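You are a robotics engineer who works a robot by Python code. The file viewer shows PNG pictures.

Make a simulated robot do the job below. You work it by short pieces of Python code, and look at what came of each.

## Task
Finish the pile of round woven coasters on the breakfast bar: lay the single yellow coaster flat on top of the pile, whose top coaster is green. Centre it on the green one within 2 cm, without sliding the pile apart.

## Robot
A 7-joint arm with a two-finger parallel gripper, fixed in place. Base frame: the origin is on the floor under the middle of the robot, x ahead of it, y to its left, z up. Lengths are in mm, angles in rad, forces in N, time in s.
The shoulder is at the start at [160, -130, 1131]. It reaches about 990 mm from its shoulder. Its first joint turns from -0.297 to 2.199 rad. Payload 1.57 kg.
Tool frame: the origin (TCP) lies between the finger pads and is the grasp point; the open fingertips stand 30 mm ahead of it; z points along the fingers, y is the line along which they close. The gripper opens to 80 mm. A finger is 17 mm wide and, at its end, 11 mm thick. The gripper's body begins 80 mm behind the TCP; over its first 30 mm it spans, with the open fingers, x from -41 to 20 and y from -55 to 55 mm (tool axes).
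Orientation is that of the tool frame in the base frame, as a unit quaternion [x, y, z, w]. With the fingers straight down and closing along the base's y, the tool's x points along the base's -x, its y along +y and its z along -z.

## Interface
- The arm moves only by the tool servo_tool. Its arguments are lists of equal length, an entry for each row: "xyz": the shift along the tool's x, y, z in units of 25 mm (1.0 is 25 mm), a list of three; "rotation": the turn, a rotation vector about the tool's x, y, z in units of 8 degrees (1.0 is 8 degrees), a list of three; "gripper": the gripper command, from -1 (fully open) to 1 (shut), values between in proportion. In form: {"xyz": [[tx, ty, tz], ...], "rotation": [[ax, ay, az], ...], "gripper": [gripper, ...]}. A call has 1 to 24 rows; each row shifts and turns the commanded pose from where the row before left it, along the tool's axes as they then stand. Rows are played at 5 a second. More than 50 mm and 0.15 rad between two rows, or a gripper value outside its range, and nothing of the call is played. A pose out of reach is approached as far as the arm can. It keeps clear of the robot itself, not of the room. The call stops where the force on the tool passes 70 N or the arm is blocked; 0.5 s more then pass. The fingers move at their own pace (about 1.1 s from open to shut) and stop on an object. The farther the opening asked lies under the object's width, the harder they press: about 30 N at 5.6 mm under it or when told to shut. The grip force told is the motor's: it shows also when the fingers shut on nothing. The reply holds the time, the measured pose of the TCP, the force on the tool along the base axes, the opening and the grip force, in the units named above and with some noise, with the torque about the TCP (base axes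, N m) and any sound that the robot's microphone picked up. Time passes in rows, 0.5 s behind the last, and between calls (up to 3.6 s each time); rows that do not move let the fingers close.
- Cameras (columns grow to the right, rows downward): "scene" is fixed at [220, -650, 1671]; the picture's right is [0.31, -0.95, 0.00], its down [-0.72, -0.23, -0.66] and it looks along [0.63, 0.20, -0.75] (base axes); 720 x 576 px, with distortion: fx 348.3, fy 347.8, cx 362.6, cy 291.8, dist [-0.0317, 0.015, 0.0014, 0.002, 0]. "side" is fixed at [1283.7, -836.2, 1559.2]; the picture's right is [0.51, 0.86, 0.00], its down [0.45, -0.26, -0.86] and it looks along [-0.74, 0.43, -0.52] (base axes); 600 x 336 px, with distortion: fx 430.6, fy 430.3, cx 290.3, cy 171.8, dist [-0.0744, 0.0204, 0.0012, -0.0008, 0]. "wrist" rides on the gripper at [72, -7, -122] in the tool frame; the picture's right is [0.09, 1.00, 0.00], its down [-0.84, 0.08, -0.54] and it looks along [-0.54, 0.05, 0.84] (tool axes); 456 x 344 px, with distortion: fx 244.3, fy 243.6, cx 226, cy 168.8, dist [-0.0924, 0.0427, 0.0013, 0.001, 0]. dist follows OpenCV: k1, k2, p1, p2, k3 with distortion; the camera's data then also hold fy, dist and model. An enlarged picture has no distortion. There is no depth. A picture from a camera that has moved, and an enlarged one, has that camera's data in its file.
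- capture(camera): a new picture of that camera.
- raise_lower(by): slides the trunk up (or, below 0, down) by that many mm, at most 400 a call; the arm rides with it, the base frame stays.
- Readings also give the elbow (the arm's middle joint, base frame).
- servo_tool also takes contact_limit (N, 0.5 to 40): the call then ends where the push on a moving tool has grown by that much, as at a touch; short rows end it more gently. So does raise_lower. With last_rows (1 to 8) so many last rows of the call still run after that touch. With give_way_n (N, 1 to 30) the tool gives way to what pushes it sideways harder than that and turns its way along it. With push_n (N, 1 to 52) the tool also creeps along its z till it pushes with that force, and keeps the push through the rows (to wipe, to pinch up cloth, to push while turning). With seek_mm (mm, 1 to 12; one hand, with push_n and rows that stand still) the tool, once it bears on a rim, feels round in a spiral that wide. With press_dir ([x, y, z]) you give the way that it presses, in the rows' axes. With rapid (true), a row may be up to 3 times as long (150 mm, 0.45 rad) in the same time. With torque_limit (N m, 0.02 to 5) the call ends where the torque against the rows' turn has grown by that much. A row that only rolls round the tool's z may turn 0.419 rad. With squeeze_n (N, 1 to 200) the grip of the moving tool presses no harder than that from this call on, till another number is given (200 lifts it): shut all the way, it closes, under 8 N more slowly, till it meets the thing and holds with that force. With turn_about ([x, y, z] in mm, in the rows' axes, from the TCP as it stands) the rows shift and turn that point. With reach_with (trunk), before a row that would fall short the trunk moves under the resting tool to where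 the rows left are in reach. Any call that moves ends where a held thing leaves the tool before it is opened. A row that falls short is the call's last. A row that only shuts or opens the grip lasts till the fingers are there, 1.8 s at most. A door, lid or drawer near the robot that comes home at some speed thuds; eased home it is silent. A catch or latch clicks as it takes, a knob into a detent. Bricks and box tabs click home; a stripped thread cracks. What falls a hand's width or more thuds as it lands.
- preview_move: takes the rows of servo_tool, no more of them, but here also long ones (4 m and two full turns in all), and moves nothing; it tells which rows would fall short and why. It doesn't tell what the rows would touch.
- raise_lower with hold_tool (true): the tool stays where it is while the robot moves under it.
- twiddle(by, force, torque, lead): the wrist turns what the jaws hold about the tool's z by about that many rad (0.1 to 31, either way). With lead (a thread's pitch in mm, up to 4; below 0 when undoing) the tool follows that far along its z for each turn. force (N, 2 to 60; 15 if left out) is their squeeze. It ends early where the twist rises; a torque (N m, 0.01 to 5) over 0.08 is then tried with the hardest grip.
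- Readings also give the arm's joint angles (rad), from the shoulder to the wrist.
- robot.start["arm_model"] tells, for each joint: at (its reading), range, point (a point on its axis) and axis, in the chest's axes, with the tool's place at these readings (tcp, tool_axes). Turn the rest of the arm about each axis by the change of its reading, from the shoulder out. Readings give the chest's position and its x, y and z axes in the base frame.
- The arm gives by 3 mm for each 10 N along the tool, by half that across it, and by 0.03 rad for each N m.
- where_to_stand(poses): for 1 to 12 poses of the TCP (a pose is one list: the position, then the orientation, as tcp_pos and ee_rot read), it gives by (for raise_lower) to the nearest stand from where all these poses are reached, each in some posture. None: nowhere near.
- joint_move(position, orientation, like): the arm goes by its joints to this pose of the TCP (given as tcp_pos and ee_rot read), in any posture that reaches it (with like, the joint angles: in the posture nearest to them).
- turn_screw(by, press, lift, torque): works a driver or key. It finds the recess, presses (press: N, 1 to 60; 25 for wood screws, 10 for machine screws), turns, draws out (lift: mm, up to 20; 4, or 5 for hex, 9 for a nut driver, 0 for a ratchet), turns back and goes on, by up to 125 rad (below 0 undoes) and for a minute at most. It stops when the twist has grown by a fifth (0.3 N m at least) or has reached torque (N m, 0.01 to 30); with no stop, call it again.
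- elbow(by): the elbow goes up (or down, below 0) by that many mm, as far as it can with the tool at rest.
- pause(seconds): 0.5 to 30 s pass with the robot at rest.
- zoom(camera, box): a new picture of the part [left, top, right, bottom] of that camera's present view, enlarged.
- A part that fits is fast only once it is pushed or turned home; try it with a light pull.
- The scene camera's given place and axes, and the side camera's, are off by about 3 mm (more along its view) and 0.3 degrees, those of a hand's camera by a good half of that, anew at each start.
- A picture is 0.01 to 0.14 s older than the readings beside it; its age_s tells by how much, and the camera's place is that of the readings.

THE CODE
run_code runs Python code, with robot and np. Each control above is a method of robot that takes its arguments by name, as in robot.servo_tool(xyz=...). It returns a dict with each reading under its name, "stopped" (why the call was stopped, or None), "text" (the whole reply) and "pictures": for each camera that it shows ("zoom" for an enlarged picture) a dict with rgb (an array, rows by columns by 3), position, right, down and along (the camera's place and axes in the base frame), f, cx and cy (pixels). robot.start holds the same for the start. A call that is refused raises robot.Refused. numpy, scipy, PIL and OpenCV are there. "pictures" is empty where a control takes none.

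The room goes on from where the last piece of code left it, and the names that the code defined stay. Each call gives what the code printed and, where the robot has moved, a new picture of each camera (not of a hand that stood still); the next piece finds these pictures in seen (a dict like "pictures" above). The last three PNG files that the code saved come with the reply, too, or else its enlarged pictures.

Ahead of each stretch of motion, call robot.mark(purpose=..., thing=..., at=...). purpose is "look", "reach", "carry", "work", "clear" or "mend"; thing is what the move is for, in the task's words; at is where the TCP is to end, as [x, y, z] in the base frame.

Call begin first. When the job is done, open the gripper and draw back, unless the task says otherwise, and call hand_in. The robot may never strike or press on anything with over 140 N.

Request:
begin()

```text
The code runs in /workdir/runs/start0.
time_s: 0.0
tcp_pos: [710.3, -36.3, 1234.3]
ee_rot: [0.0, 1.0, -0.001, 0.0]
force: [-0.6, -0.6, -0.1]
ft_torque: [0.01, -0.02, 0.03]
opening: 80.2
grip_force: 0.1
joint angles: [-0.175, 0.415, -0.007, 1.333, 0.002, 1.393, 0.169]
elbow: [354.5, -97.9, 1485.9]
trunk travel left (down, up): [-706.0, 84.0]
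chest position: [160.5, 0.4, 1131.0]
chest axes: [[1.0, 0.0002, -0.0005], [-0.0002, 1.0, -0.0003], [0.0005, 0.0003, 1.0]]
at 0 s; pictures: scene, wrist, side
```

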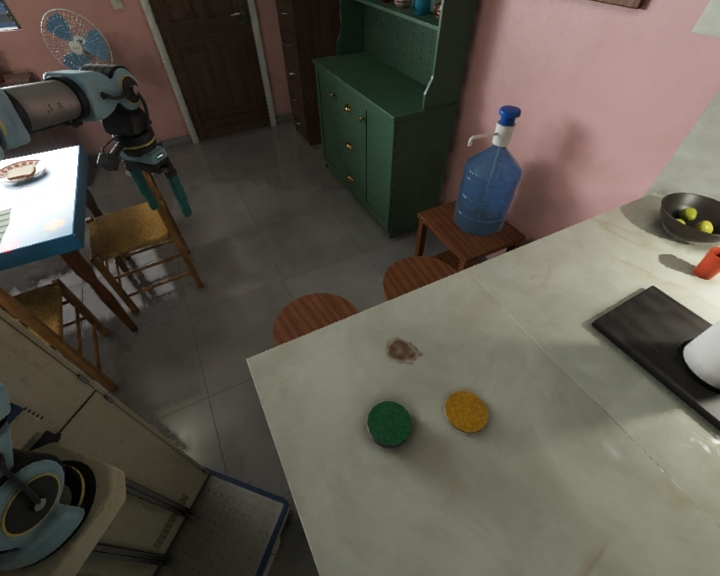

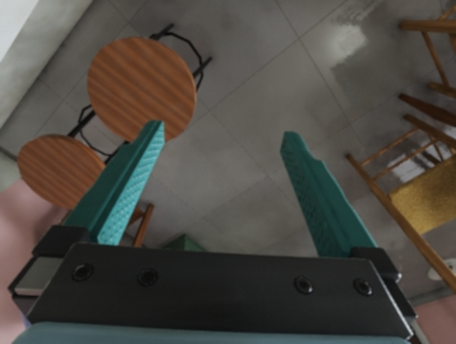

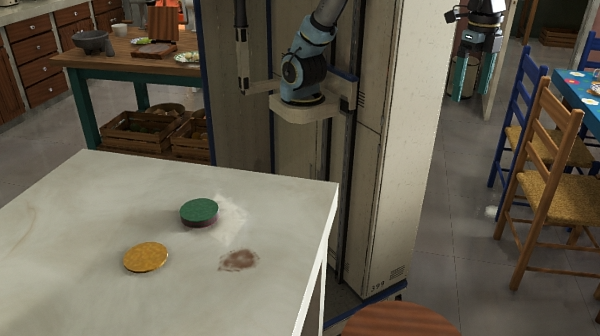

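```python
from PIL import Image
print(robot.start.keys())
print(robot.start['arm_model'])
z1=robot.zoom(camera="scene", box=[350,360,510,488])
z2=robot.zoom(camera="side", box=[100,185,260,285])
for z in (z1,z2):
    p=z['pictures']['zoom']
    print({k:(v if k!='rgb' else v.shape) for k,v in p.items()})
for k,p in robot.start['pictures'].items():
    print(k,{k:(v if k!='rgb' else v.shape) for k,v in p.items()})
```

```text
dict_keys(['stopped', 'text', 'time_s', 'tcp_pos', 'ee_rot', 'force', 'ft_torque', 'opening', 'grip_force', 'joint angles', 'elbow', 'trunk travel left (down, up)', 'chest position', 'chest axes', 'pictures', 'arm_model'])
{'at': [-0.17506, 0.41521, -0.00663, 1.33273, 0.00244, 1.39347, 0.16877], 'range': [[-0.2618, 2.16421], [-0.31416, 2.70526], [-2.56563, 2.56563], [0.03491, 2.56563], [-2.86234, 2.86234], [-2.00713, 2.00713], [-3.00197, 3.00197]], 'point': [[-0.6, -130.3, -99.6], [-0.6, -130.3, 0.4], [47.3, -121.9, 111.0], [194.4, -96.1, 353.4], [312.1, -76.0, 371.7], [547.8, -35.9, 329.0], [547.9, -35.9, 259.0]], 'axis': [[0.0005, 0.0003, -1.0], [-0.1742, 0.9847, 0.0002], [0.3968, 0.07, 0.9152], [-0.1683, 0.9857, -0.0025], [0.9705, 0.1653, -0.1758], [-0.1679, 0.9858, -0.0001], [0.0006, 0.0, -1.0]], 'slides': [False, False, False, False, False, False, False], 'tcp': [548.0, -35.9, 104.0], 'tool_axes': [[-1.0, 0.0, -0.0006], [0.0, 1.0, 0.0], [0.0006, 0.0, -1.0]]}
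{'position': array([ 220., -650., 1671.]), 'right': array([ 0.3081, -0.9513,  0.    ]), 'down': array([-0.7158, -0.2318, -0.6587]), 'along': array([ 0.6266,  0.203 , -0.7524]), 'f': 1554.5, 'cx': 57.5, 'cy': -305.1, 'age_s': 0.079, 'rgb': (579, 720, 3)}
{'position': array([1283.7, -836.2, 1559.2]), 'right': array([0.5067, 0.8621, 0.    ]), 'down': array([ 0.4466, -0.2625, -0.8554]), 'along': array([-0.7374,  0.4334, -0.518 ]), 'f': 1401.2, 'cx': 664.2, 'cy': -43.0, 'age_s': 0.073, 'rgb': (332, 600, 3)}
scene {'position': array([ 220., -650., 1671.]), 'right': array([ 0.3081, -0.9513,  0.    ]), 'down': array([-0.7158, -0.2318, -0.6587]), 'along': array([ 0.6266,  0.203 , -0.7524]), 'f': 348.3, 'cx': 362.6, 'cy': 291.8, 'fy': 347.8, 'dist': array([-0.0317,  0.015 ,  0.0014,  0.002 ,  0.    ]), 'model': 'radial', 'age_s': 0.079, 'rgb': (576, 720, 3)}
wrist {'position': array([ 637.5,  -40.9, 1355.5]), 'right': array([-9.200e-02,  9.957e-01,  4.000e-04]), 'down': array([0.8363, 0.077 , 0.5428]), 'along': array([ 0.5405,  0.0503, -0.8399]), 'f': 244.3, 'cx': 226.0, 'cy': 168.8, 'fy': 243.6, 'dist': array([-0.0924,  0.0427,  0.0013,  0.001 ,  0.    ]), 'model': 'radial', 'age_s': 0.041, 'rgb': (344, 456, 3)}
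side {'position': array([1283.7, -836.2, 1559.2]), 'right': array([0.5067, 0.8621, 0.    ]), 'down': array([ 0.4466, -0.2625, -0.8554]), 'along': array([-0.7374,  0.4334, -0.518 ]), 'f': 430.6, 'cx': 290.3, 'cy': 171.8, 'fy': 430.3, 'dist': array([-0.0744,  0.0204,  0.0012, -0.0008,  0.    ]), 'model': 'radial', 'age_s': 0.073, 'rgb': (336, 600, 3)}
at 0 s; pictures: 002_zoom.png, 003_zoom.png
```

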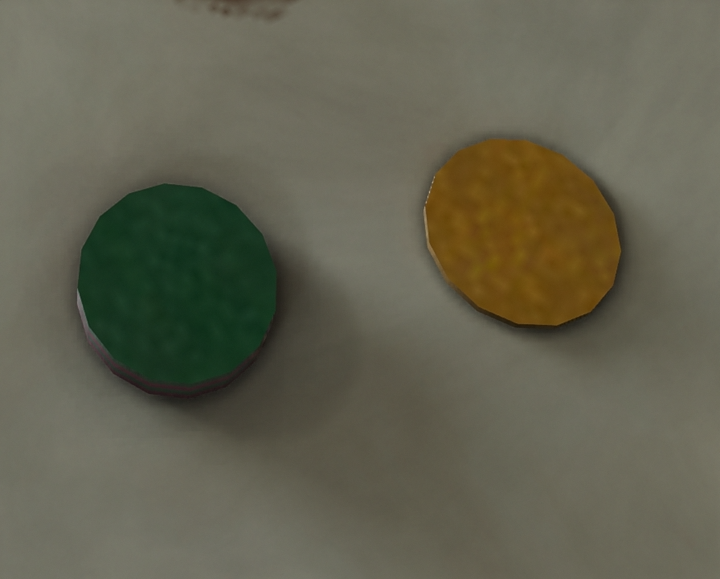

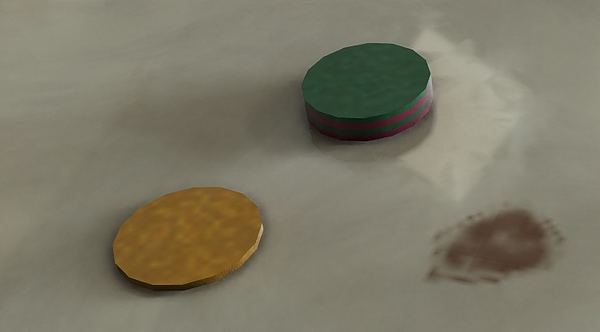

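```python
import cv2
def Z(cam,box):
    return robot.zoom(camera=cam, box=box)['pictures']['zoom']
zy1=Z("scene",[425,378,510,446]); zg1=Z("scene",[348,390,433,458])
zy2=Z("side",[105,235,185,280]); zg2=Z("side",[160,190,240,235])
for n,z in zip(['zy1','zg1','zy2','zg2'],[zy1,zg1,zy2,zg2]):
    Image.fromarray(z['rgb']).save(n+'.png'); print(z['f'],z['cx'],z['cy'],z['rgb'].shape)
```

```text
2923.9 -523.8 -725.6 (579, 720, 3)
2931.0 125.3 -828.8 (579, 720, 3)
3079.5 1351.9 -454.6 (332, 600, 3)
3144.6 963.1 -132.9 (332, 600, 3)
at 0 s; pictures: zg1.png, zy2.png, zg2.png
```

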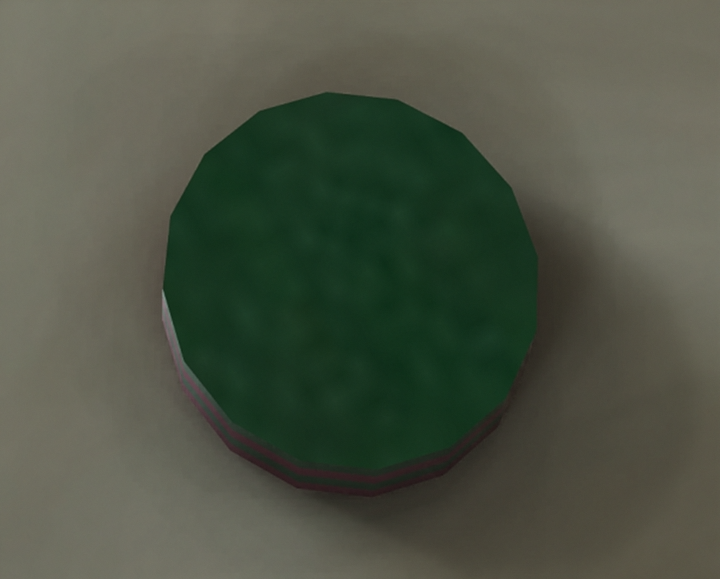

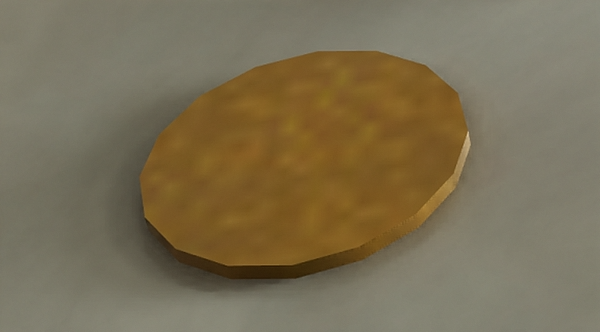

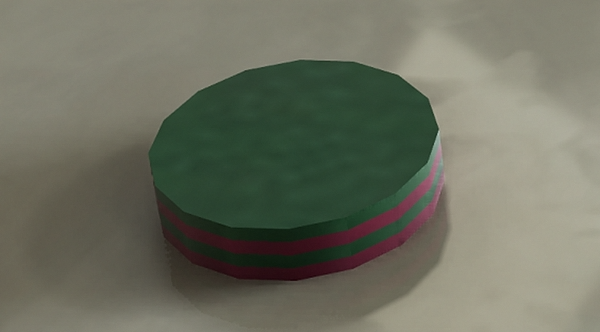

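View /workdir/runs/start0/zy1.png

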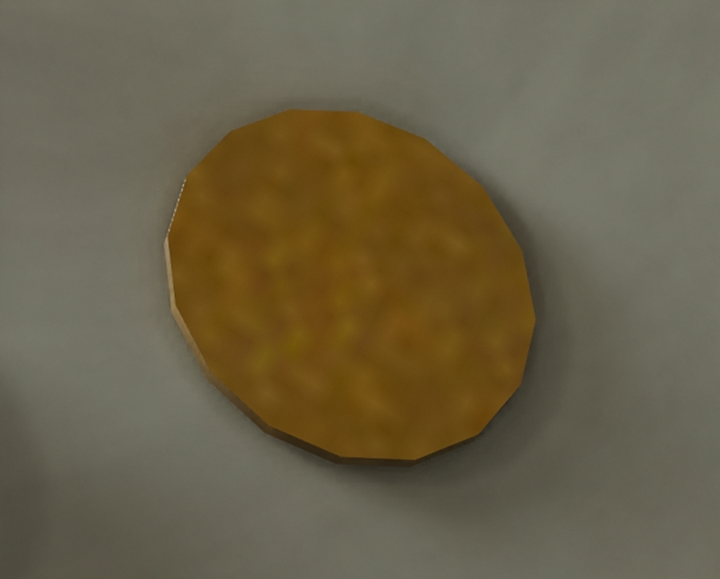

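```python
from scipy.optimize import least_squares
from scipy.spatial.transform import Rotation as Rot
def ray(p,uv):
    uv=np.atleast_2d(np.array(uv,float))
    if 'dist' in p:
        K=np.array([[p['f'],0,p['cx']],[0,p['fy'],p['cy']],[0,0,1]])
        n=cv2.undistortPoints(uv.reshape(-1,1,2),K,np.array(p['dist'])).reshape(-1,2)
    else:
        n=(uv-[p['cx'],p['cy']])/p['f']
    d=n[:,:1]*p['right']+n[:,1:]*p['down']+p['along']
    return d/np.linalg.norm(d,axis=1,keepdims=True)
def onz(p,uv,z):
    d=ray(p,uv); t=(z-p['position'][2])/d[:,2]
    return p['position']+d*t[:,None]
def proj(p,X):
    X=np.atleast_2d(X)-p['position']
    c=np.stack([X@p['right'],X@p['down'],X@p['along']],1)
    if 'dist' in p:
        K=np.array([[p['f'],0,p['cx']],[0,p['fy'],p['cy']],[0,0,1]])
        return cv2.projectPoints(c.reshape(-1,1,3),np.zeros(3),np.zeros(3),K,np.array(p['dist']))[0].reshape(-1,2)
    return c[:,:2]/c[:,2:]*p['f']+[p['cx'],p['cy']]
def tri(ps,uvs):
    A=np.zeros((3,3));b=np.zeros(3)
    for p,uv in zip(ps,uvs):
        d=ray(p,uv)[0];M=np.eye(3)-np.outer(d,d);A+=M;b+=M@p['position']
    X=np.linalg.solve(A,b)
    return X,[np.linalg.norm(np.cross(ray(p,uv)[0],X-p['position'])) for p,uv in zip(ps,uvs)]
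def circ(P):
    f=lambda q:np.hypot(P[:,0]-q[0],P[:,1]-q[1])-q[2]
    r=least_squares(f,[*P[:,:2].mean(0),50]);return r.x,np.std(r.fun)
y1=[(290,110),(356,112),(426,139),(485,187),(523,251),(535,320),(521,385),(479,435),(416,460),(342,457),(269,426),(210,370),(176,303),(168,235),(186,178),(230,131)]
y2=[(319,52),(378,51),(426,65),(458,93),(469,131),(454,174),(416,215),(360,248),(294,265),(228,266),(175,249),(145,218),(140,178),(160,135),(201,96),(257,68)]
g1=[(327,92),(398,99),(463,133),(513,188),(538,259),(536,334),(505,402),(447,450),(374,472),(298,461),(232,421),(184,361),(163,289),(171,216),(204,155),(259,111)]
g2=[(302,60),(353,61),(398,74),(429,99),(439,131),(428,165),(395,197),(344,220),(287,229),(229,225),(182,209),(154,182),(149,151),(164,120),(200,92),(248,70)]
for nm,pa,a,pb,b in (('y',zy1,y1,zy2,y2),('g',zg1,g1,zg2,g2)):
    for z in range(1020,1110,10):
        print(nm,z,circ(onz(pa,a,z)),circ(onz(pb,b,z)))
S=robot.start['pictures']['scene'];D=robot.start['pictures']['side']
print(tri([S,D],[(247,359),(338,183)]))
zc1=Z("scene",[215,330,315,410]);zc2=Z("side",[280,160,400,227])
```

```text
y 1020 (array([ 534.78989391, -757.09878842,   41.18443338]), np.float64(0.14763813229051936)) (array([ 639.28708951, -766.57209471,   40.3835956 ]), np.float64(0.16415149663436301))
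y 1030 (array([ 529.95441167, -755.45364574,   40.5518    ]), np.float64(0.1453702654350559)) (array([ 651.23836752, -767.86341343,   39.63464168]), np.float64(0.16110714395195588))
y 1040 (array([ 525.11892943, -753.80850306,   39.91916661]), np.float64(0.14310239857959717)) (array([ 663.18964553, -769.15473215,   38.88568775]), np.float64(0.15806279126958214))
y 1050 (array([ 520.28344719, -752.16336038,   39.28653323]), np.float64(0.14083453172413474)) (array([ 675.14092355, -770.44605087,   38.13673383]), np.float64(0.15501843858720127))
y 1060 (array([ 515.44796494, -750.5182177 ,   38.65389984]), np.float64(0.13856666486866945)) (array([ 687.09220156, -771.73736958,   37.38777991]), np.float64(0.1519740859048077))
y 1070 (array([ 510.6124827 , -748.87307503,   38.02126646]), np.float64(0.13629879801321762)) (array([ 699.04347957, -773.0286883 ,   36.63882598]), np.float64(0.14892973322242287))
y 1080 (array([ 505.77700046, -747.22793235,   37.38863307]), np.float64(0.1340309311577657)) (array([ 710.99475759, -774.32000702,   35.88987206]), np.float64(0.14588538054004238))
y 1090 (array([ 500.94151822, -745.58278967,   36.75599969]), np.float64(0.1317630643023035)) (array([ 722.9460356 , -775.61132574,   35.14091813]), np.float64(0.14284102785761882))
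y 1100 (array([ 496.10603598, -743.93764699,   36.1233663 ]), np.float64(0.12949519744682986)) (array([ 734.89731362, -776.90264446,   34.39196421]), np.float64(0.13979667517524724))
g 1020 (array([ 468.18799804, -622.38978433,   42.08295366]), np.float64(0.13295283119809362)) (array([ 550.3774494 , -629.09130607,   41.56149552]), np.float64(0.3547011780044445))
g 1030 (array([ 464.3755864 , -622.81390438,   41.43651812]), np.float64(0.1309105450045758)) (array([ 563.97764508, -632.93234268,   40.79069627]), np.float64(0.34812289206221214))
g 1040 (array([ 460.56317475, -623.23802444,   40.79008258]), np.float64(0.1288682588110506)) (array([ 577.57784075, -636.77337929,   40.01989702]), np.float64(0.34154460611998666))
g 1050 (array([ 456.75076311, -623.6621445 ,   40.14364704]), np.float64(0.12682597261754017)) (array([ 591.17803642, -640.61441589,   39.24909777]), np.float64(0.33496632017776123))
g 1060 (array([ 452.93835147, -624.08626455,   39.4972115 ]), np.float64(0.12478368642401778)) (array([ 604.77823209, -644.4554525 ,   38.47829852]), np.float64(0.3283880342355589))
g 1070 (array([ 449.12593982, -624.51038461,   38.85077596]), np.float64(0.12274140023051304)) (array([ 618.37842776, -648.29648911,   37.70749927]), np.float64(0.32180974829332937))
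g 1080 (array([ 445.31352818, -624.93450467,   38.20434042]), np.float64(0.120699114036969)) (array([ 631.97862343, -652.13752572,   36.93670002]), np.float64(0.3152314623511201))
g 1090 (array([ 441.50111653, -625.35862472,   37.55790488]), np.float64(0.11865682784345571)) (array([ 645.57881911, -655.97856233,   36.16590077]), np.float64(0.308653176408918))
g 1100 (array([ 437.68870489, -625.78274478,   36.91146934]), np.float64(0.11661454164993287)) (array([ 659.17901478, -659.81959894,   35.39510152]), np.float64(0.30207489046668))
(array([ 535.58950633, -257.31220752,  953.86422337]), [np.float64(4.619176572756936), np.float64(4.619176572756948)])
at 0 s; pictures: 008_zoom.png, 009_zoom.png
```

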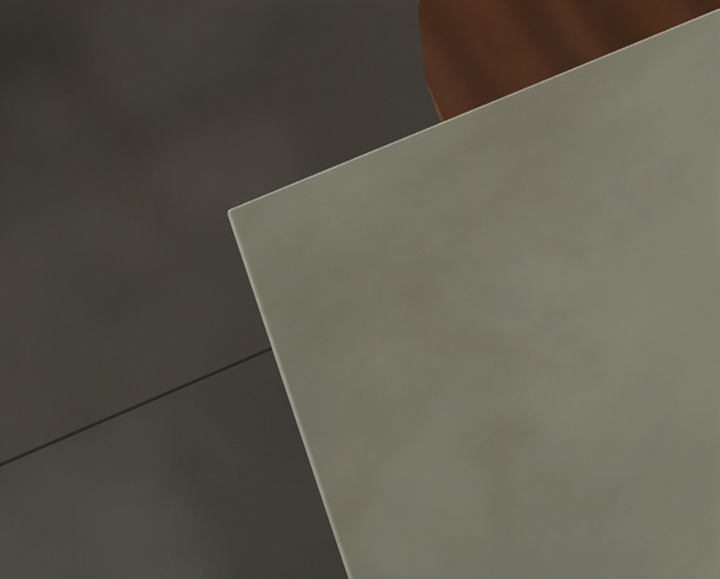

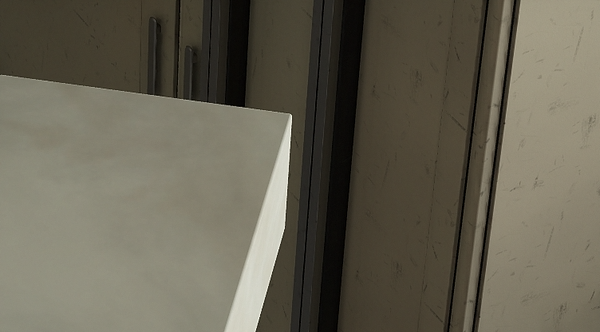

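```python
np.set_printoptions(precision=2,suppress=True)
for nm,pa,a,pb,b in (('y',zy1,y1,zy2,y2),('g',zg1,g1,zg2,g2)):
    for z in range(950,982,4):
        print(nm,z,circ(onz(pa,a,z))[0],circ(onz(pb,b,z))[0])
print(tri([zc1,zc2],[(229,211),(291,114)]))
for z in (950,953):
    print('scene edges',onz(zc1,[(229,211),(719,9),(350,578)],z), onz(S,[(319,575),(470,268),(645,196)],z))
    print('side edges',onz(zc2,[(291,114),(0,75),(224,331)],z),onz(D,[(85,149),(293,335),(0,207)],z))
# thickness
def height(p,uvtop,uvbot,z):
    X=onz(p,uvtop,z)[0]
    r=least_squares(lambda h:(proj(p,X-[0,0,h[0]])[0]-uvbot),[5]);return r.x,r.fun
print(height(zy2,(294,265),(296,278),957),height(zy2,(228,266),(230,278),957))
print(height(zg2,(287,229),(292,281),974))
print(height(zc2,(291,114),(285,226),951))
```

```text
y 950 [ 568.64 -768.61   45.61] [ 555.63 -757.53   45.63]
y 954 [ 566.7  -767.96   45.36] [ 560.41 -758.05   45.33]
y 958 [ 564.77 -767.3    45.11] [ 565.19 -758.57   45.03]
y 962 [ 562.84 -766.64   44.85] [ 569.97 -759.08   44.73]
y 966 [ 560.9  -765.98   44.6 ] [ 574.75 -759.6    44.43]
y 970 [ 558.97 -765.32   44.35] [ 579.53 -760.12   44.13]
y 974 [ 557.03 -764.67   44.09] [ 584.31 -760.63   43.83]
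y 978 [ 555.1  -764.01   43.84] [ 589.09 -761.15   43.53]
g 950 [ 494.87 -619.42   46.61] [ 455.18 -602.2    46.96]
g 954 [ 493.35 -619.59   46.35] [ 460.62 -603.74   46.65]
g 958 [ 491.82 -619.76   46.09] [ 466.06 -605.28   46.34]
g 962 [ 490.3  -619.93   45.83] [ 471.5  -606.81   46.03]
g 966 [ 488.78 -620.1    45.57] [ 476.94 -608.35   45.72]
g 970 [ 487.25 -620.27   45.32] [ 482.38 -609.89   45.42]
g 974 [ 485.73 -620.44   45.06] [ 487.82 -611.42   45.11]
g 978 [ 484.2  -620.61   44.8 ] [ 493.26 -612.96   44.8 ]
(array([ 535.3 , -255.63,  952.89]), [np.float64(4.763399638790528), np.float64(4.763399638790606)])
scene edges [[ 534.46 -259.35  950.  ]
 [ 659.28 -381.92  950.  ]
 [ 435.77 -358.13  950.  ]] [[  218.48  -575.41   950.  ]
 [ 1006.02  -726.27   950.  ]
 [ 1590.75 -1300.     950.  ]]
side edges [[ 529.57 -246.47  950.  ]
 [ 416.69 -360.54  950.  ]
 [ 663.49 -381.16  950.  ]] [[  -16.79  -797.3    950.  ]
 [  877.86  -592.29   950.  ]
 [  196.75 -1029.98   950.  ]]
scene edges [[ 533.15 -260.97  953.  ]
 [ 657.46 -383.04  953.  ]
 [ 434.88 -359.34  953.  ]] [[  218.49  -575.72   953.  ]
 [ 1002.75  -725.95   953.  ]
 [ 1585.04 -1297.29   953.  ]]
side edges [[ 533.28 -249.37  953.  ]
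 [ 420.96 -362.88  953.  ]
 [ 666.54 -383.4   953.  ]] [[  -10.39  -797.49   953.  ]
 [  879.86  -593.49   953.  ]
 [  202.1  -1029.03   953.  ]]
(array([4.7]), array([ 0.99, -0.24])) (array([4.32]), array([ 0.92, -0.24]))
(array([19.79]), array([ 2.17, -0.3 ]))
(array([72.88]), array([-1.71, -0.12]))
at 0 s; pictures: none, as the robot has not moved
```

```python
for p,a,z in ((zy1,y1,958),(zg1,g1,973)):
    P=onz(p,a,z);c=circ(P)[0]
    ang=np.degrees(np.unwrap(np.arctan2(P[:,1]-c[1],P[:,0]-c[0])))
    print(ang,np.diff(ang),np.hypot(P[:,0]-c[0],P[:,1]-c[1]))
za=Z("side",[240,200,480,336]); zb=Z("scene",[90,110,230,230]); zc=Z("side",[400,0,560,115])
```

```text
[  26.79    5.    -18.19  -40.83  -63.35  -85.86 -108.42 -130.98 -153.24
 -175.7  -198.33 -221.36 -243.84 -266.13 -287.26 -310.82] [-21.79 -23.19 -22.63 -22.52 -22.51 -22.56 -22.56 -22.27 -22.46 -22.63
 -23.03 -22.48 -22.29 -21.13 -23.56] [44.96 45.01 45.18 45.49 45.14 44.75 45.   45.16 45.11 45.15 45.32 45.12
 44.94 45.11 45.06 45.21]
[  22.79    0.33  -22.28  -44.86  -67.72  -90.59 -113.3  -136.   -158.5
 -180.63 -202.74 -225.01 -247.28 -269.89 -291.91 -314.58] [-22.46 -22.61 -22.58 -22.86 -22.87 -22.71 -22.69 -22.51 -22.12 -22.11
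 -22.27 -22.27 -22.62 -22.02 -22.67] [45.13 45.29 45.14 45.25 44.84 44.93 45.21 45.08 45.4  45.27 44.92 45.1
 45.09 45.02 45.11 45.17]
at 0 s; pictures: 010_zoom.png, 011_zoom.png, 012_zoom.png
```

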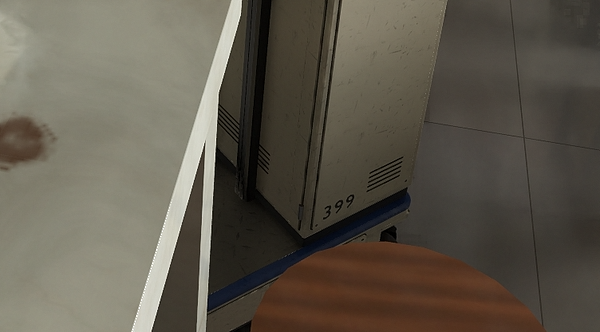

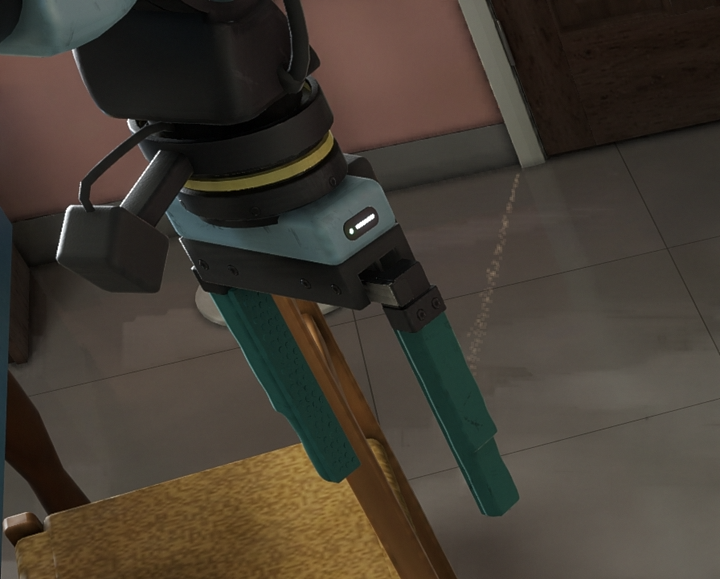

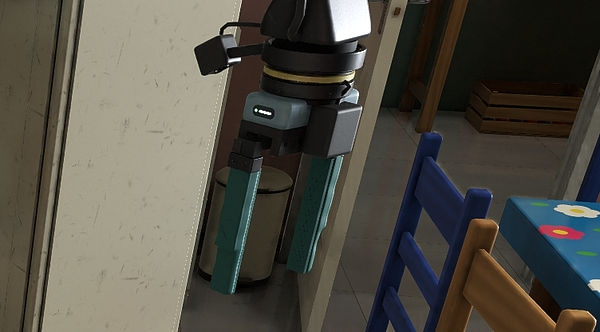

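```python
def Rdown(yaw,lean=0):
    # yaw: heading (deg) of tool -x ; lean: fingers tilt outward along heading
    R0=Rot.from_quat([0,1,0,0])
    return Rot.from_euler('z',yaw,degrees=True)*Rot.from_euler('y',-lean,degrees=True)*R0
Y=np.array([565,-763,958.]);G=np.array([486,-616,973.])
for lean in (0,5,10):
    R=Rdown(-41,lean); zt=R.apply([0,0,1]); print(lean,zt)
    poses=[list(Y-30*zt+[0,0,h])+list(R.as_quat()) for h in (-8,0,60)]+[list(G-30*zt+[0,0,h])+list(R.as_quat()) for h in (0,100)]
    print(robot.where_to_stand(poses=poses)['text'])
cur=robot.start
def rows_to(path,start=None):
    s=start or cur
    p=np.array(s['tcp_pos'],float);R=Rot.from_quat(s['ee_rot'])
    xyz=[];rot=[]
    for q,Q in path:
        xyz.append((R.inv().apply(np.array(q)-p)/25).tolist())
        rot.append(((R.inv()*Q).as_rotvec()/np.radians(8)).tolist())
        p=np.array(q,float);R=Q
    return xyz,rot
R=Rdown(-41,0)
xyz,rot=rows_to([([560,-600,1130],R),(Y+[0,0,60],R),(Y+[0,0,25],R)])
print(robot.preview_move(xyz=xyz,rotation=rot,gripper=[0]*3)['text'])
zs=Z("scene",[265,280,365,360]); zs=Z("scene",[640,180,720,290])
```

```text
0 [ 0.  0. -1.]
by: None
5 [ 0.07 -0.06 -1.  ]
by: None
10 [ 0.13 -0.11 -0.98]
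by: 0.0
every row is in reach
at 0 s; pictures: scene, wrist, side, 017_zoom.png, 018_zoom.png
```

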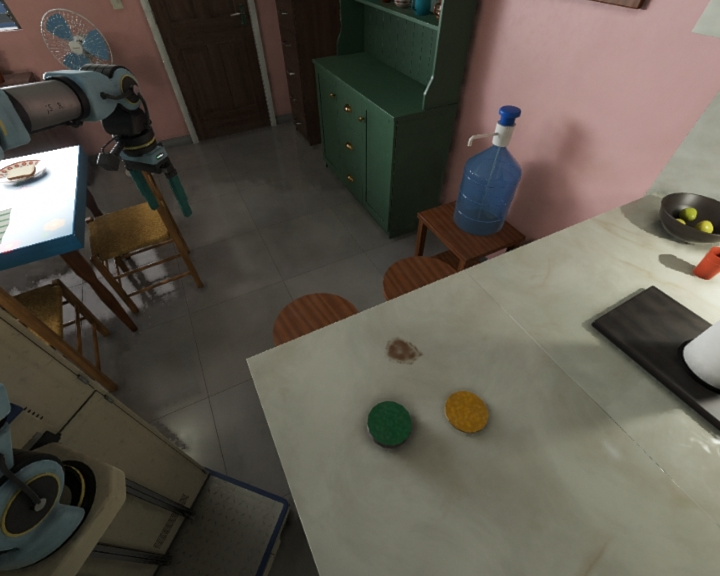

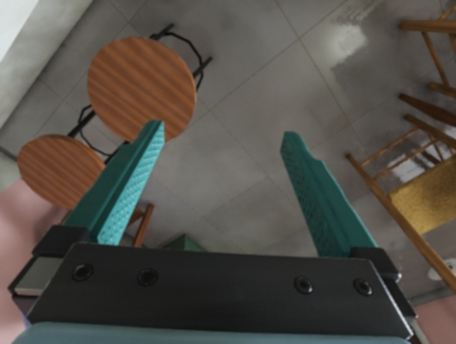

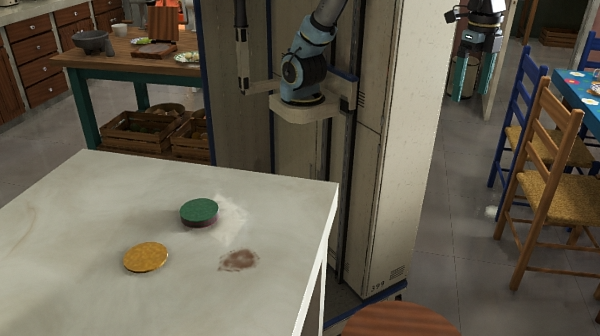

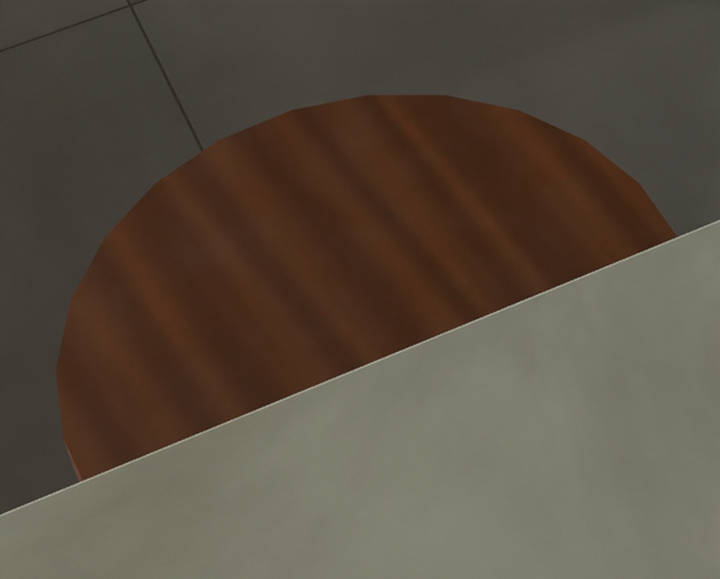

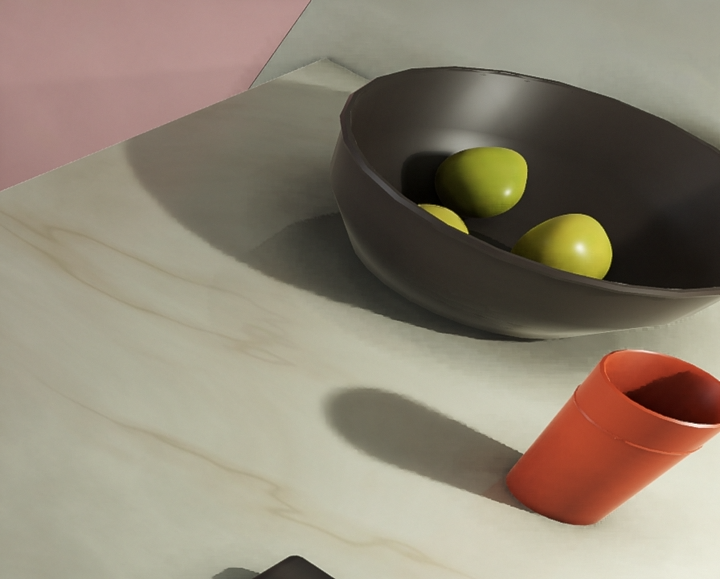

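```python
M=robot.start['arm_model'];chest=np.array(robot.start['chest position'])
def fk(q):
    p=np.array(M['tcp']);R=Rot.from_matrix(np.array(M['tool_axes']).T)
    for i in range(6,-1,-1):
        r=Rot.from_rotvec(np.array(M['axis'][i])*(q[i]-M['at'][i]));o=np.array(M['point'][i])
        p=r.apply(p-o)+o;R=r*R
    return p+chest,R
def ik(p,R,q0=None):
    q0=np.array(q0 if q0 is not None else [1,1,0,.8,0,1.3,-.3]);rg=np.array(M['range'])
    def f(q):
        a,B=fk(q);return np.r_[a-p,300*(B.inv()*R).as_rotvec(),1*q[2]]
    r=least_squares(f,q0,bounds=(rg[:,0],rg[:,1]));return r.x,np.linalg.norm(r.fun)
for lean in (0,3,5,8):
    R=Rdown(-41,lean); zt=R.apply([0,0,1])
    for h in (-5,30):
        p=Y-30*zt+[0,0,h]
        print(lean,h,ik(p,R),robot.where_to_stand(poses=[list(p)+list(R.as_quat())])['text'])
print(ik(G+[0,0,30],Rdown(-41,4)))
zw=Z("wrist",[100,90,330,220])
```

```text
0 -5 (array([ 1.  ,  1.23, -0.  ,  0.51, -0.  ,  1.4 , -0.29]), np.float64(4.31573093320349e-13)) by: None
0 30 (array([ 1.  ,  1.23, -0.  ,  0.42, -0.  ,  1.5 , -0.29]), np.float64(1.5489474897179423e-13)) by: None
3 -5 (array([ 1.01,  1.15,  0.  ,  0.68,  0.02,  1.26, -0.3 ]), np.float64(4.0104044940851586e-13)) by: None
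3 30 (array([ 1.01,  1.13,  0.  ,  0.63,  0.01,  1.34, -0.29]), np.float64(1.1522936597694426e-11)) by: None
5 -5 (array([ 1.01,  1.11,  0.  ,  0.77,  0.03,  1.18, -0.3 ]), np.float64(3.792940684020679e-13)) by: None
5 30 (array([ 1.01,  1.08,  0.  ,  0.72,  0.03,  1.25, -0.3 ]), np.float64(9.33048268457292e-13)) by: None
8 -5 (array([ 1.02,  1.06,  0.  ,  0.88,  0.05,  1.07, -0.32]), np.float64(2.0451131024763147e-13)) by: 0.0
8 30 (array([ 1.02,  1.02,  0.  ,  0.84,  0.04,  1.14, -0.32]), np.float64(2.6836231875112587e-13)) by: 0.0
(array([ 0.99,  0.64,  0.  ,  1.63,  0.03,  0.8 , -0.29]), np.float64(1.6105100024767287e-13))
at 0 s; pictures: scene, wrist, side, 028_zoom.png
```

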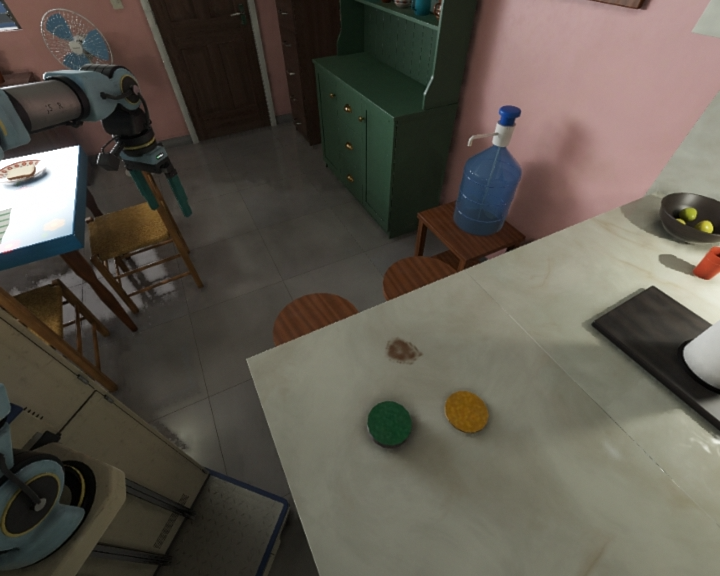

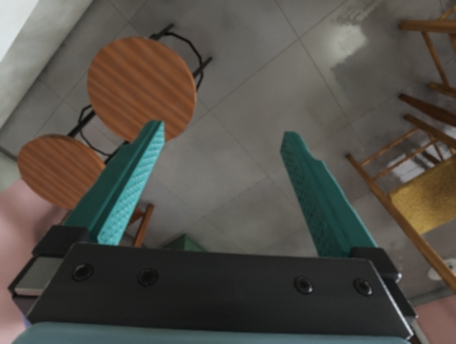

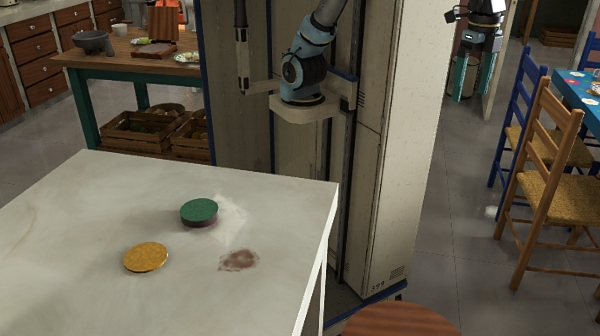

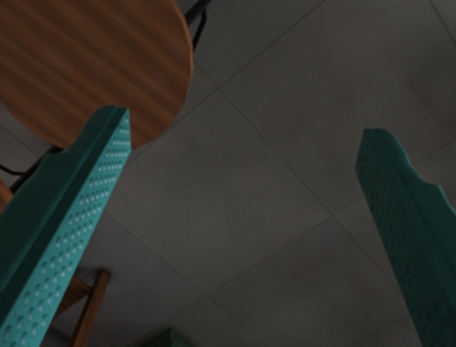

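```python
from scipy.spatial.transform import Slerp
def ease(n,ramp=4):
    v=np.minimum(np.minimum(np.arange(1,n+1),np.arange(n,0,-1))/ramp,1);return np.cumsum(v)/v.sum()
def bez(P,s):
    P=np.array(P,float);t=np.linspace(0,1,400)
    from math import comb
    n=len(P)-1
    C=sum(comb(n,i)*(t**i*(1-t)**(n-i))[:,None]*P[i] for i in range(n+1))
    L=np.r_[0,np.cumsum(np.linalg.norm(np.diff(C,axis=0),axis=1))]
    return np.stack([np.interp(s*L[-1],L,C[:,k]) for k in range(3)],1)
def show(r):
    print({k:r.get(k) for k in ('stopped','time_s','tcp_pos','ee_rot','force','ft_torque','opening','grip_force')})
RG=Rdown(-41,4);zt=RG.apply([0,0,1])
goal=Y-zt*(30+35)
p0=np.array(cur['tcp_pos']);n=22;s=ease(n,5)
pts=bez([p0,goal+[15,75,110],goal],s)
sl=Slerp([0,1],Rot.concatenate([Rot.from_quat(cur['ee_rot']),RG]))
xyz,rot=rows_to([(p,sl(min(1,t))) for p,t in zip(pts,s)])
g=list(np.clip(-1+s*1.2,-1,0))
print(np.linalg.norm(xyz,axis=1)*25)
pv=robot.preview_move(xyz=xyz,rotation=rot,gripper=g)['text'];print(pv)
if 'every row' in pv:
    robot.mark(purpose="reach",thing="yellow coaster",at=(Y-30*zt).tolist())
    cur=robot.servo_tool(xyz=xyz,rotation=rot,gripper=g);print(cur['text'],goal)
```

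```text
[ 8.64 17.28 25.92 34.56 43.2  43.2  43.2  43.2  43.2  43.2  43.2  43.2
 43.2  43.2  43.2  43.2  43.2  43.19 34.54 25.9  17.26  8.64]
every row is in reach
time_s: 5.4
tcp_pos: [558.1, -757.0, 1019.4]
ee_rot: [0.351, 0.936, -0.009, 0.033]
force: [-0.2, -0.1, 0.5]
ft_torque: [0.0, 0.01, 0.02]
opening: 39.8
grip_force: 0.0
joint angles: [0.953, 1.075, -0.175, 0.731, 0.188, 1.281, -0.363]
elbow: [370.5, -438.1, 1289.0]
joints allow a turn about the tool's z of: [3.491, -2.793]
trunk travel left (down, up): [-706.0, 84.0]
chest position: [161.2, -0.3, 1130.8]
chest axes: [[1.0, 0.0, -0.0005], [0.0001, 1.0, 0.0006], [0.0005, -0.0006, 1.0]] [ 561.58 -760.03 1022.84]
at 5 s; pictures: scene, wrist, side
```

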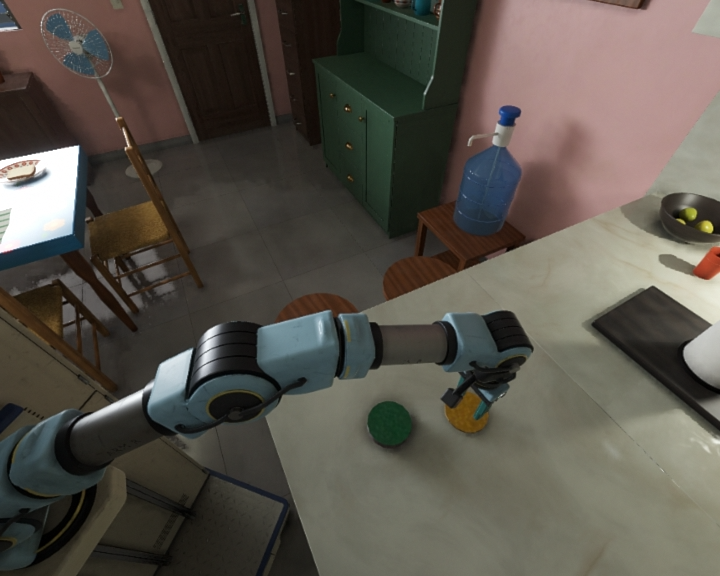

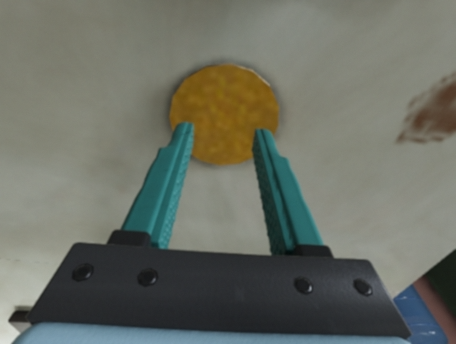

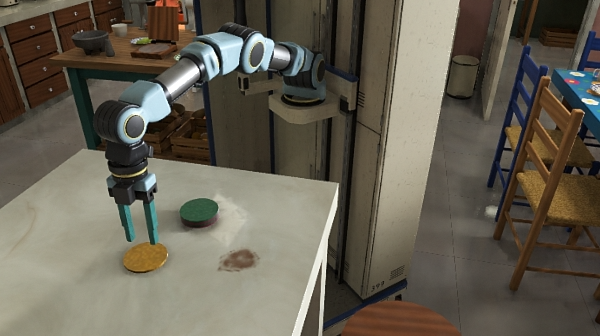

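```python
zw=Z("wrist",[145,50,305,175]); zs=Z("side",[90,205,210,280])
def ymask(p):
    h=cv2.cvtColor(p['rgb'],cv2.COLOR_RGB2HSV)
    m=((h[...,0]>10)&(h[...,0]<28)&(h[...,1]>150)).astype(np.uint8)
    return cv2.morphologyEx(m,cv2.MORPH_OPEN,np.ones((3,3)))
m=ymask(zw);c=max(cv2.findContours(m,cv2.RETR_EXTERNAL,cv2.CHAIN_APPROX_NONE)[0],key=len)
hull=cv2.convexHull(c).reshape(-1,2)
for z in (950,954,958,962): print(z,circ(onz(zw,hull,z)))
Rc=Rot.from_quat(cur['ee_rot']);pc=np.array(cur['tcp_pos'])
tips=pc+Rc.apply([[0,-20,30],[0,20,30]])
print(tips,proj(zw,tips),proj(zs,tips))
```

```text
950 (array([ 567.01, -764.05,   45.17]), np.float64(0.27609573815439914))
954 (array([ 565.48, -762.9 ,   44.2 ]), np.float64(0.27015819539840374))
958 (array([ 563.95, -761.74,   43.23]), np.float64(0.2642206526423833))
962 (array([ 562.42, -760.58,   42.26]), np.float64(0.258283109886376))
[[ 546.62 -773.27  989.34]
 [ 572.91 -743.13  989.6 ]] [[146.77 228.44]
 [304.91 241.99]] [[228.67 160.5 ]
 [308.59 170.61]]
at 5 s; pictures: 033_zoom.png, 034_zoom.png
```

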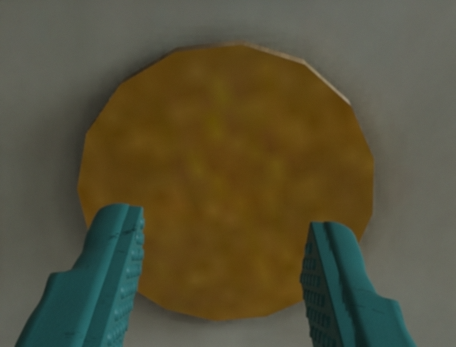

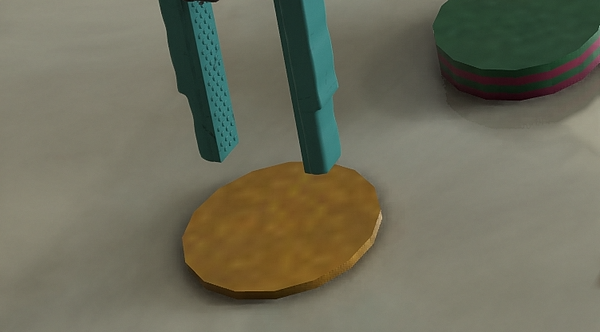

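```python
def shifts(ds,s=None):
    R=Rot.from_quat((s or cur)['ee_rot'])
    return [(R.inv().apply(d)/25).tolist() for d in ds]
def servo(ds,g,**k):
    global cur
    if np.isscalar(g): g=[g]*len(ds)
    cur=robot.servo_tool(xyz=shifts(ds),rotation=[[0,0,0]]*len(ds),gripper=[float(x) for x in g],**k)
    print(cur['text'].split('joint angles')[0], cur['stopped'])
    return cur
robot.mark(purpose="reach",thing="yellow coaster",at=[564.4,-762,985])
servo([[1.55,-1.3,-5]]*4+[[0,0,-4]]*2+[[0,0,-2]]*8,0,contact_limit=3)
zw=Z("wrist",[135,60,315,195]); zs=Z("side",[95,218,195,280])
```

```text
time_s: 8.6
tcp_pos: [566.8, -763.6, 984.9]
ee_rot: [0.35, 0.936, -0.009, 0.032]
force: [-0.2, -0.5, 0.3]
ft_torque: [-0.04, 0.01, 0.02]
opening: 39.8
grip_force: 0.0
 stopped in row 13: the force on the tool changed by as much as was asked; the commanded pose now lies on the row's line, as far along as the tool got
at 9 s; pictures: scene, wrist, side, 036_zoom.png, 037_zoom.png
```

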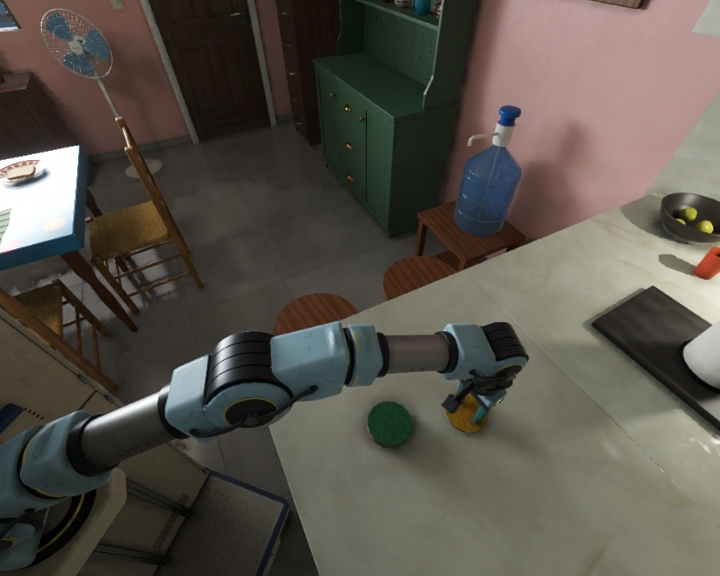

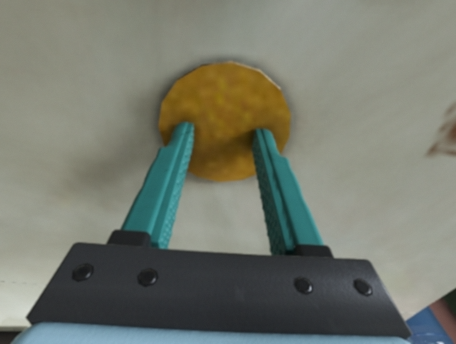

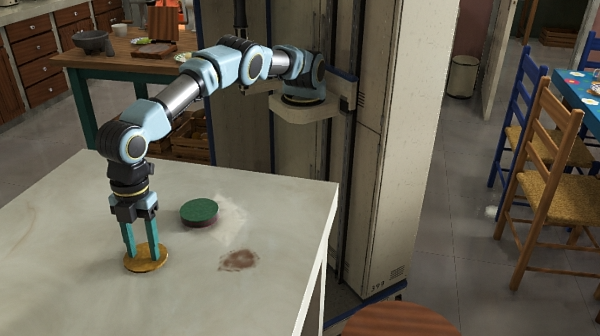

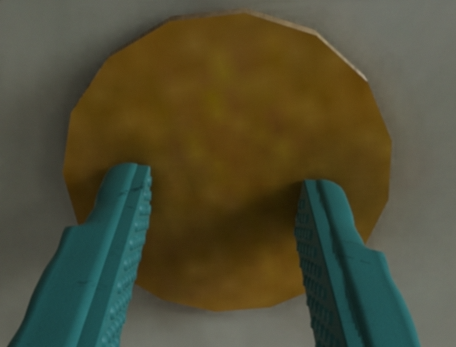

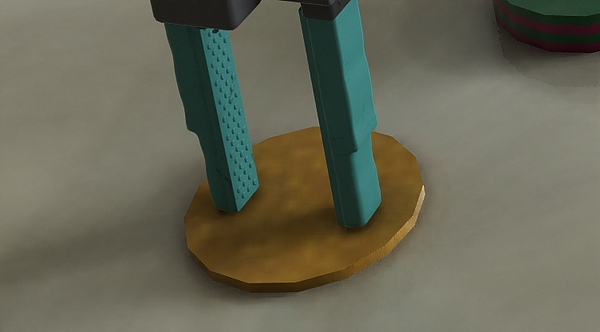

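```python
robot.mark(purpose="work",thing="yellow coaster",at=[566.8,-763.6,983])
servo([[0,0,0]]*11,[0,0,0,0,0.25,0.5,0.75,1,1,1,1],push_n=8)
zw=Z("wrist",[135,60,315,195]); zs=Z("side",[95,218,195,280])
```

```text
time_s: 11.8
tcp_pos: [567.0, -763.5, 984.8]
ee_rot: [0.352, 0.935, -0.013, 0.034]
force: [1.7, -1.3, 7.8]
mean force: [-0.17, 0.74, 7.93]
ft_torque: [0.0, 0.02, -0.01]
opening: 0.0
grip_force: 22.9
 None
at 12 s; pictures: scene, wrist, side, 040_zoom.png, 041_zoom.png
```

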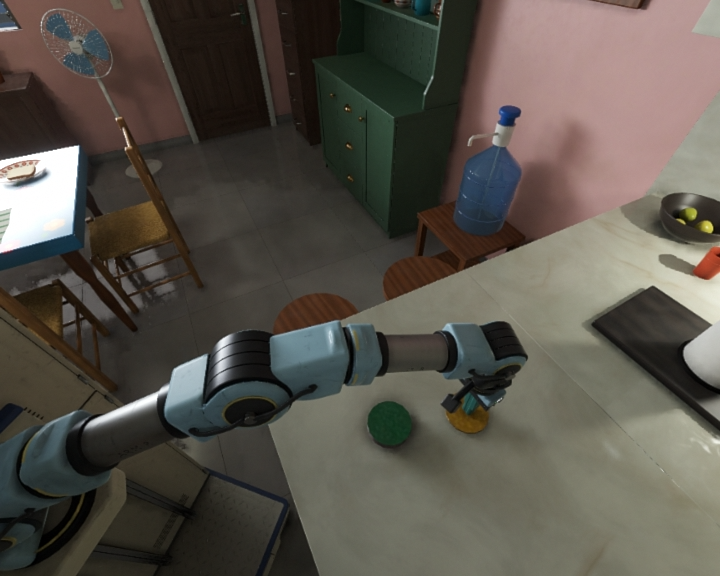

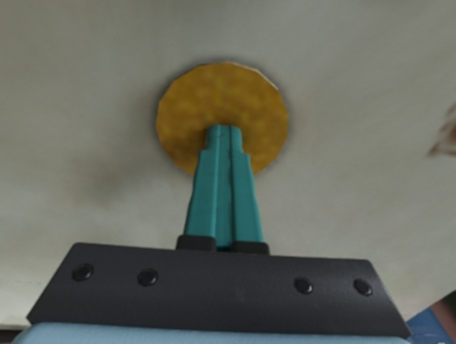

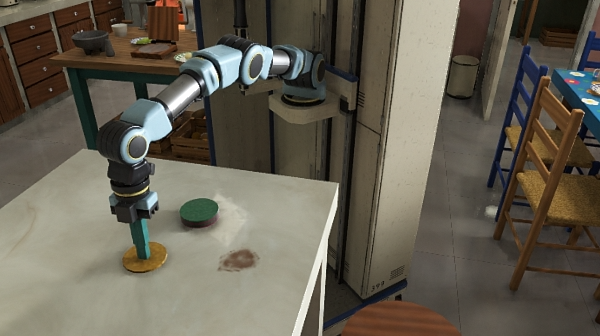

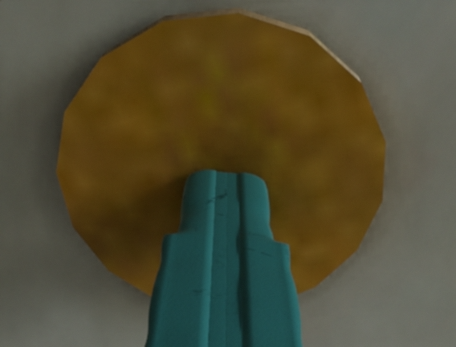

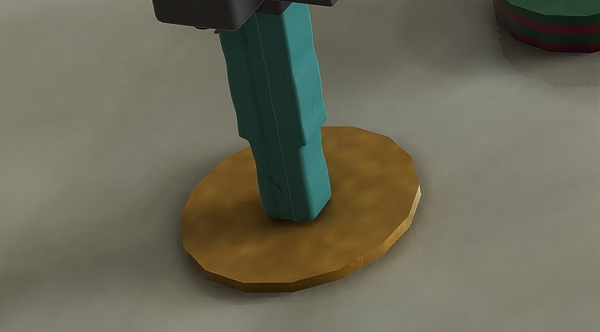

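```python
C0=np.array([535.,-252.]);U=np.array([1,-1])/2**.5;V=np.array([-1,-1])/2**.5
uv2xy=lambda u,v:C0+u*U+v*V
xy2uv=lambda p:np.stack([(np.array(p)[...,:2]-C0)@U,(np.array(p)[...,:2]-C0)@V],-1)
offS=np.array([-.7,5,0]);offD=np.array([5.6,-5,0])
ZB=949.5;G=np.array([487,-615,969.5])
# top view of the bar in (u,v)
uu,vv=np.meshgrid(np.arange(-50,650),np.arange(-150,500))
XY=C0+uu[...,None]*U+vv[...,None]*V
P=np.c_[XY.reshape(-1,2),np.full(uu.size,ZB)]-offS
m=proj(S,P).reshape(*uu.shape,2).astype(np.float32)
top=cv2.remap(S['rgb'],m[...,0],m[...,1],cv2.INTER_CUBIC)
for k in range(0,700,100):
    cv2.line(top,(k+50,0),(k+50,650),(255,255,255),1);cv2.line(top,(0,k+50),(700,k+50),(255,255,255),1)
Image.fromarray(top).save('top.png')
print(xy2uv(G),xy2uv([567,-765]))
print('stool',tri([S,D],[(316,293),(457,332)]))
def Rside(head,pitch=0):
    h=np.radians(head);t=np.radians(pitch)
    z=np.array([np.cos(h)*np.cos(t),np.sin(h)*np.cos(t),-np.sin(t)])
    x=np.array([np.sin(h),-np.cos(h),0]);y=np.cross(z,x)
    return Rot.from_matrix(np.c_[x,y,z])
print(Rside(-135).as_matrix(),RG.as_matrix())
for u in (250,320,380):
    for head in (-100,-110,-120,-135):
        R=Rside(head);c=np.r_[uv2xy(u,12),952.5];p=c-R.apply([0,0,61])
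        q,e=ik(p,R,[.2,1.2,0,1,1.3,1.5,-.5])
        print(u,head,q,round(e,1))
for head in (-70,-90,-110):
    R=Rside(head,28);p=G+[0,0,22]-R.apply([0,0,61]);print(head,ik(p,R,[.2,1.2,0,1,1.3,1.5,-.5]))
```

```text
[222.74 290.62] [385.37 340.12]
stool (array([ 936.55, -228.8 ,  763.59]), [np.float64(23.81656405901188), np.float64(23.816564059011892)])
[[-0.71  0.   -0.71]
 [ 0.71  0.   -0.71]
 [ 0.   -1.    0.  ]] [[-0.75  0.66  0.05]
 [ 0.65  0.75 -0.05]
 [-0.07  0.   -1.  ]]
250 -100 [ 0.04  1.18 -0.    1.46 -1.46  1.63  1.07] 0.0
250 -110 [ 0.06  1.27 -0.    1.23 -1.34  1.74  0.95] 0.0
250 -120 [ 0.09  1.38 -0.    0.95 -1.26  1.88  0.81] 0.0
250 -135 [-0.02  1.77 -1.34  0.33 -0.02  2.01  0.29] 9.7
320 -100 [ 0.12  1.28 -0.    1.2  -1.53  1.61  0.91] 0.0
320 -110 [ 0.13  1.4  -0.    0.9  -1.42  1.74  0.74] 0.0
320 -120 [ 0.15  1.71 -0.    0.21 -1.44  1.92  0.37] 0.8
320 -135 [ 0.14  1.7  -0.39  0.21 -0.98  2.    0.36] 55.0
380 -100 [ 0.17  1.4  -0.    0.91 -1.57  1.57  0.73] 0.0
380 -110 [ 0.18  1.71 -0.    0.21 -1.51  1.73  0.35] 1.4
380 -120 [ 0.16  1.7  -0.28  0.21 -1.18  1.78  0.34] 39.6
380 -135 [ 0.15  1.7  -0.66  0.21 -0.75  1.87  0.32] 95.3
-70 (array([ 0.8 ,  0.5 , -0.  ,  2.42,  0.49, -0.88, -1.69]), np.float64(2.465242981663573e-13))
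-90 (array([ 0.62,  0.56, -0.  ,  2.25, -2.  ,  0.91,  1.23]), np.float64(6.585188636284628e-13))
-110 (array([ 0.54,  0.67, -0.  ,  1.99, -1.49,  1.06,  1.01]), np.float64(2.733931452278878e-13))
at 12 s; pictures: top.png
```

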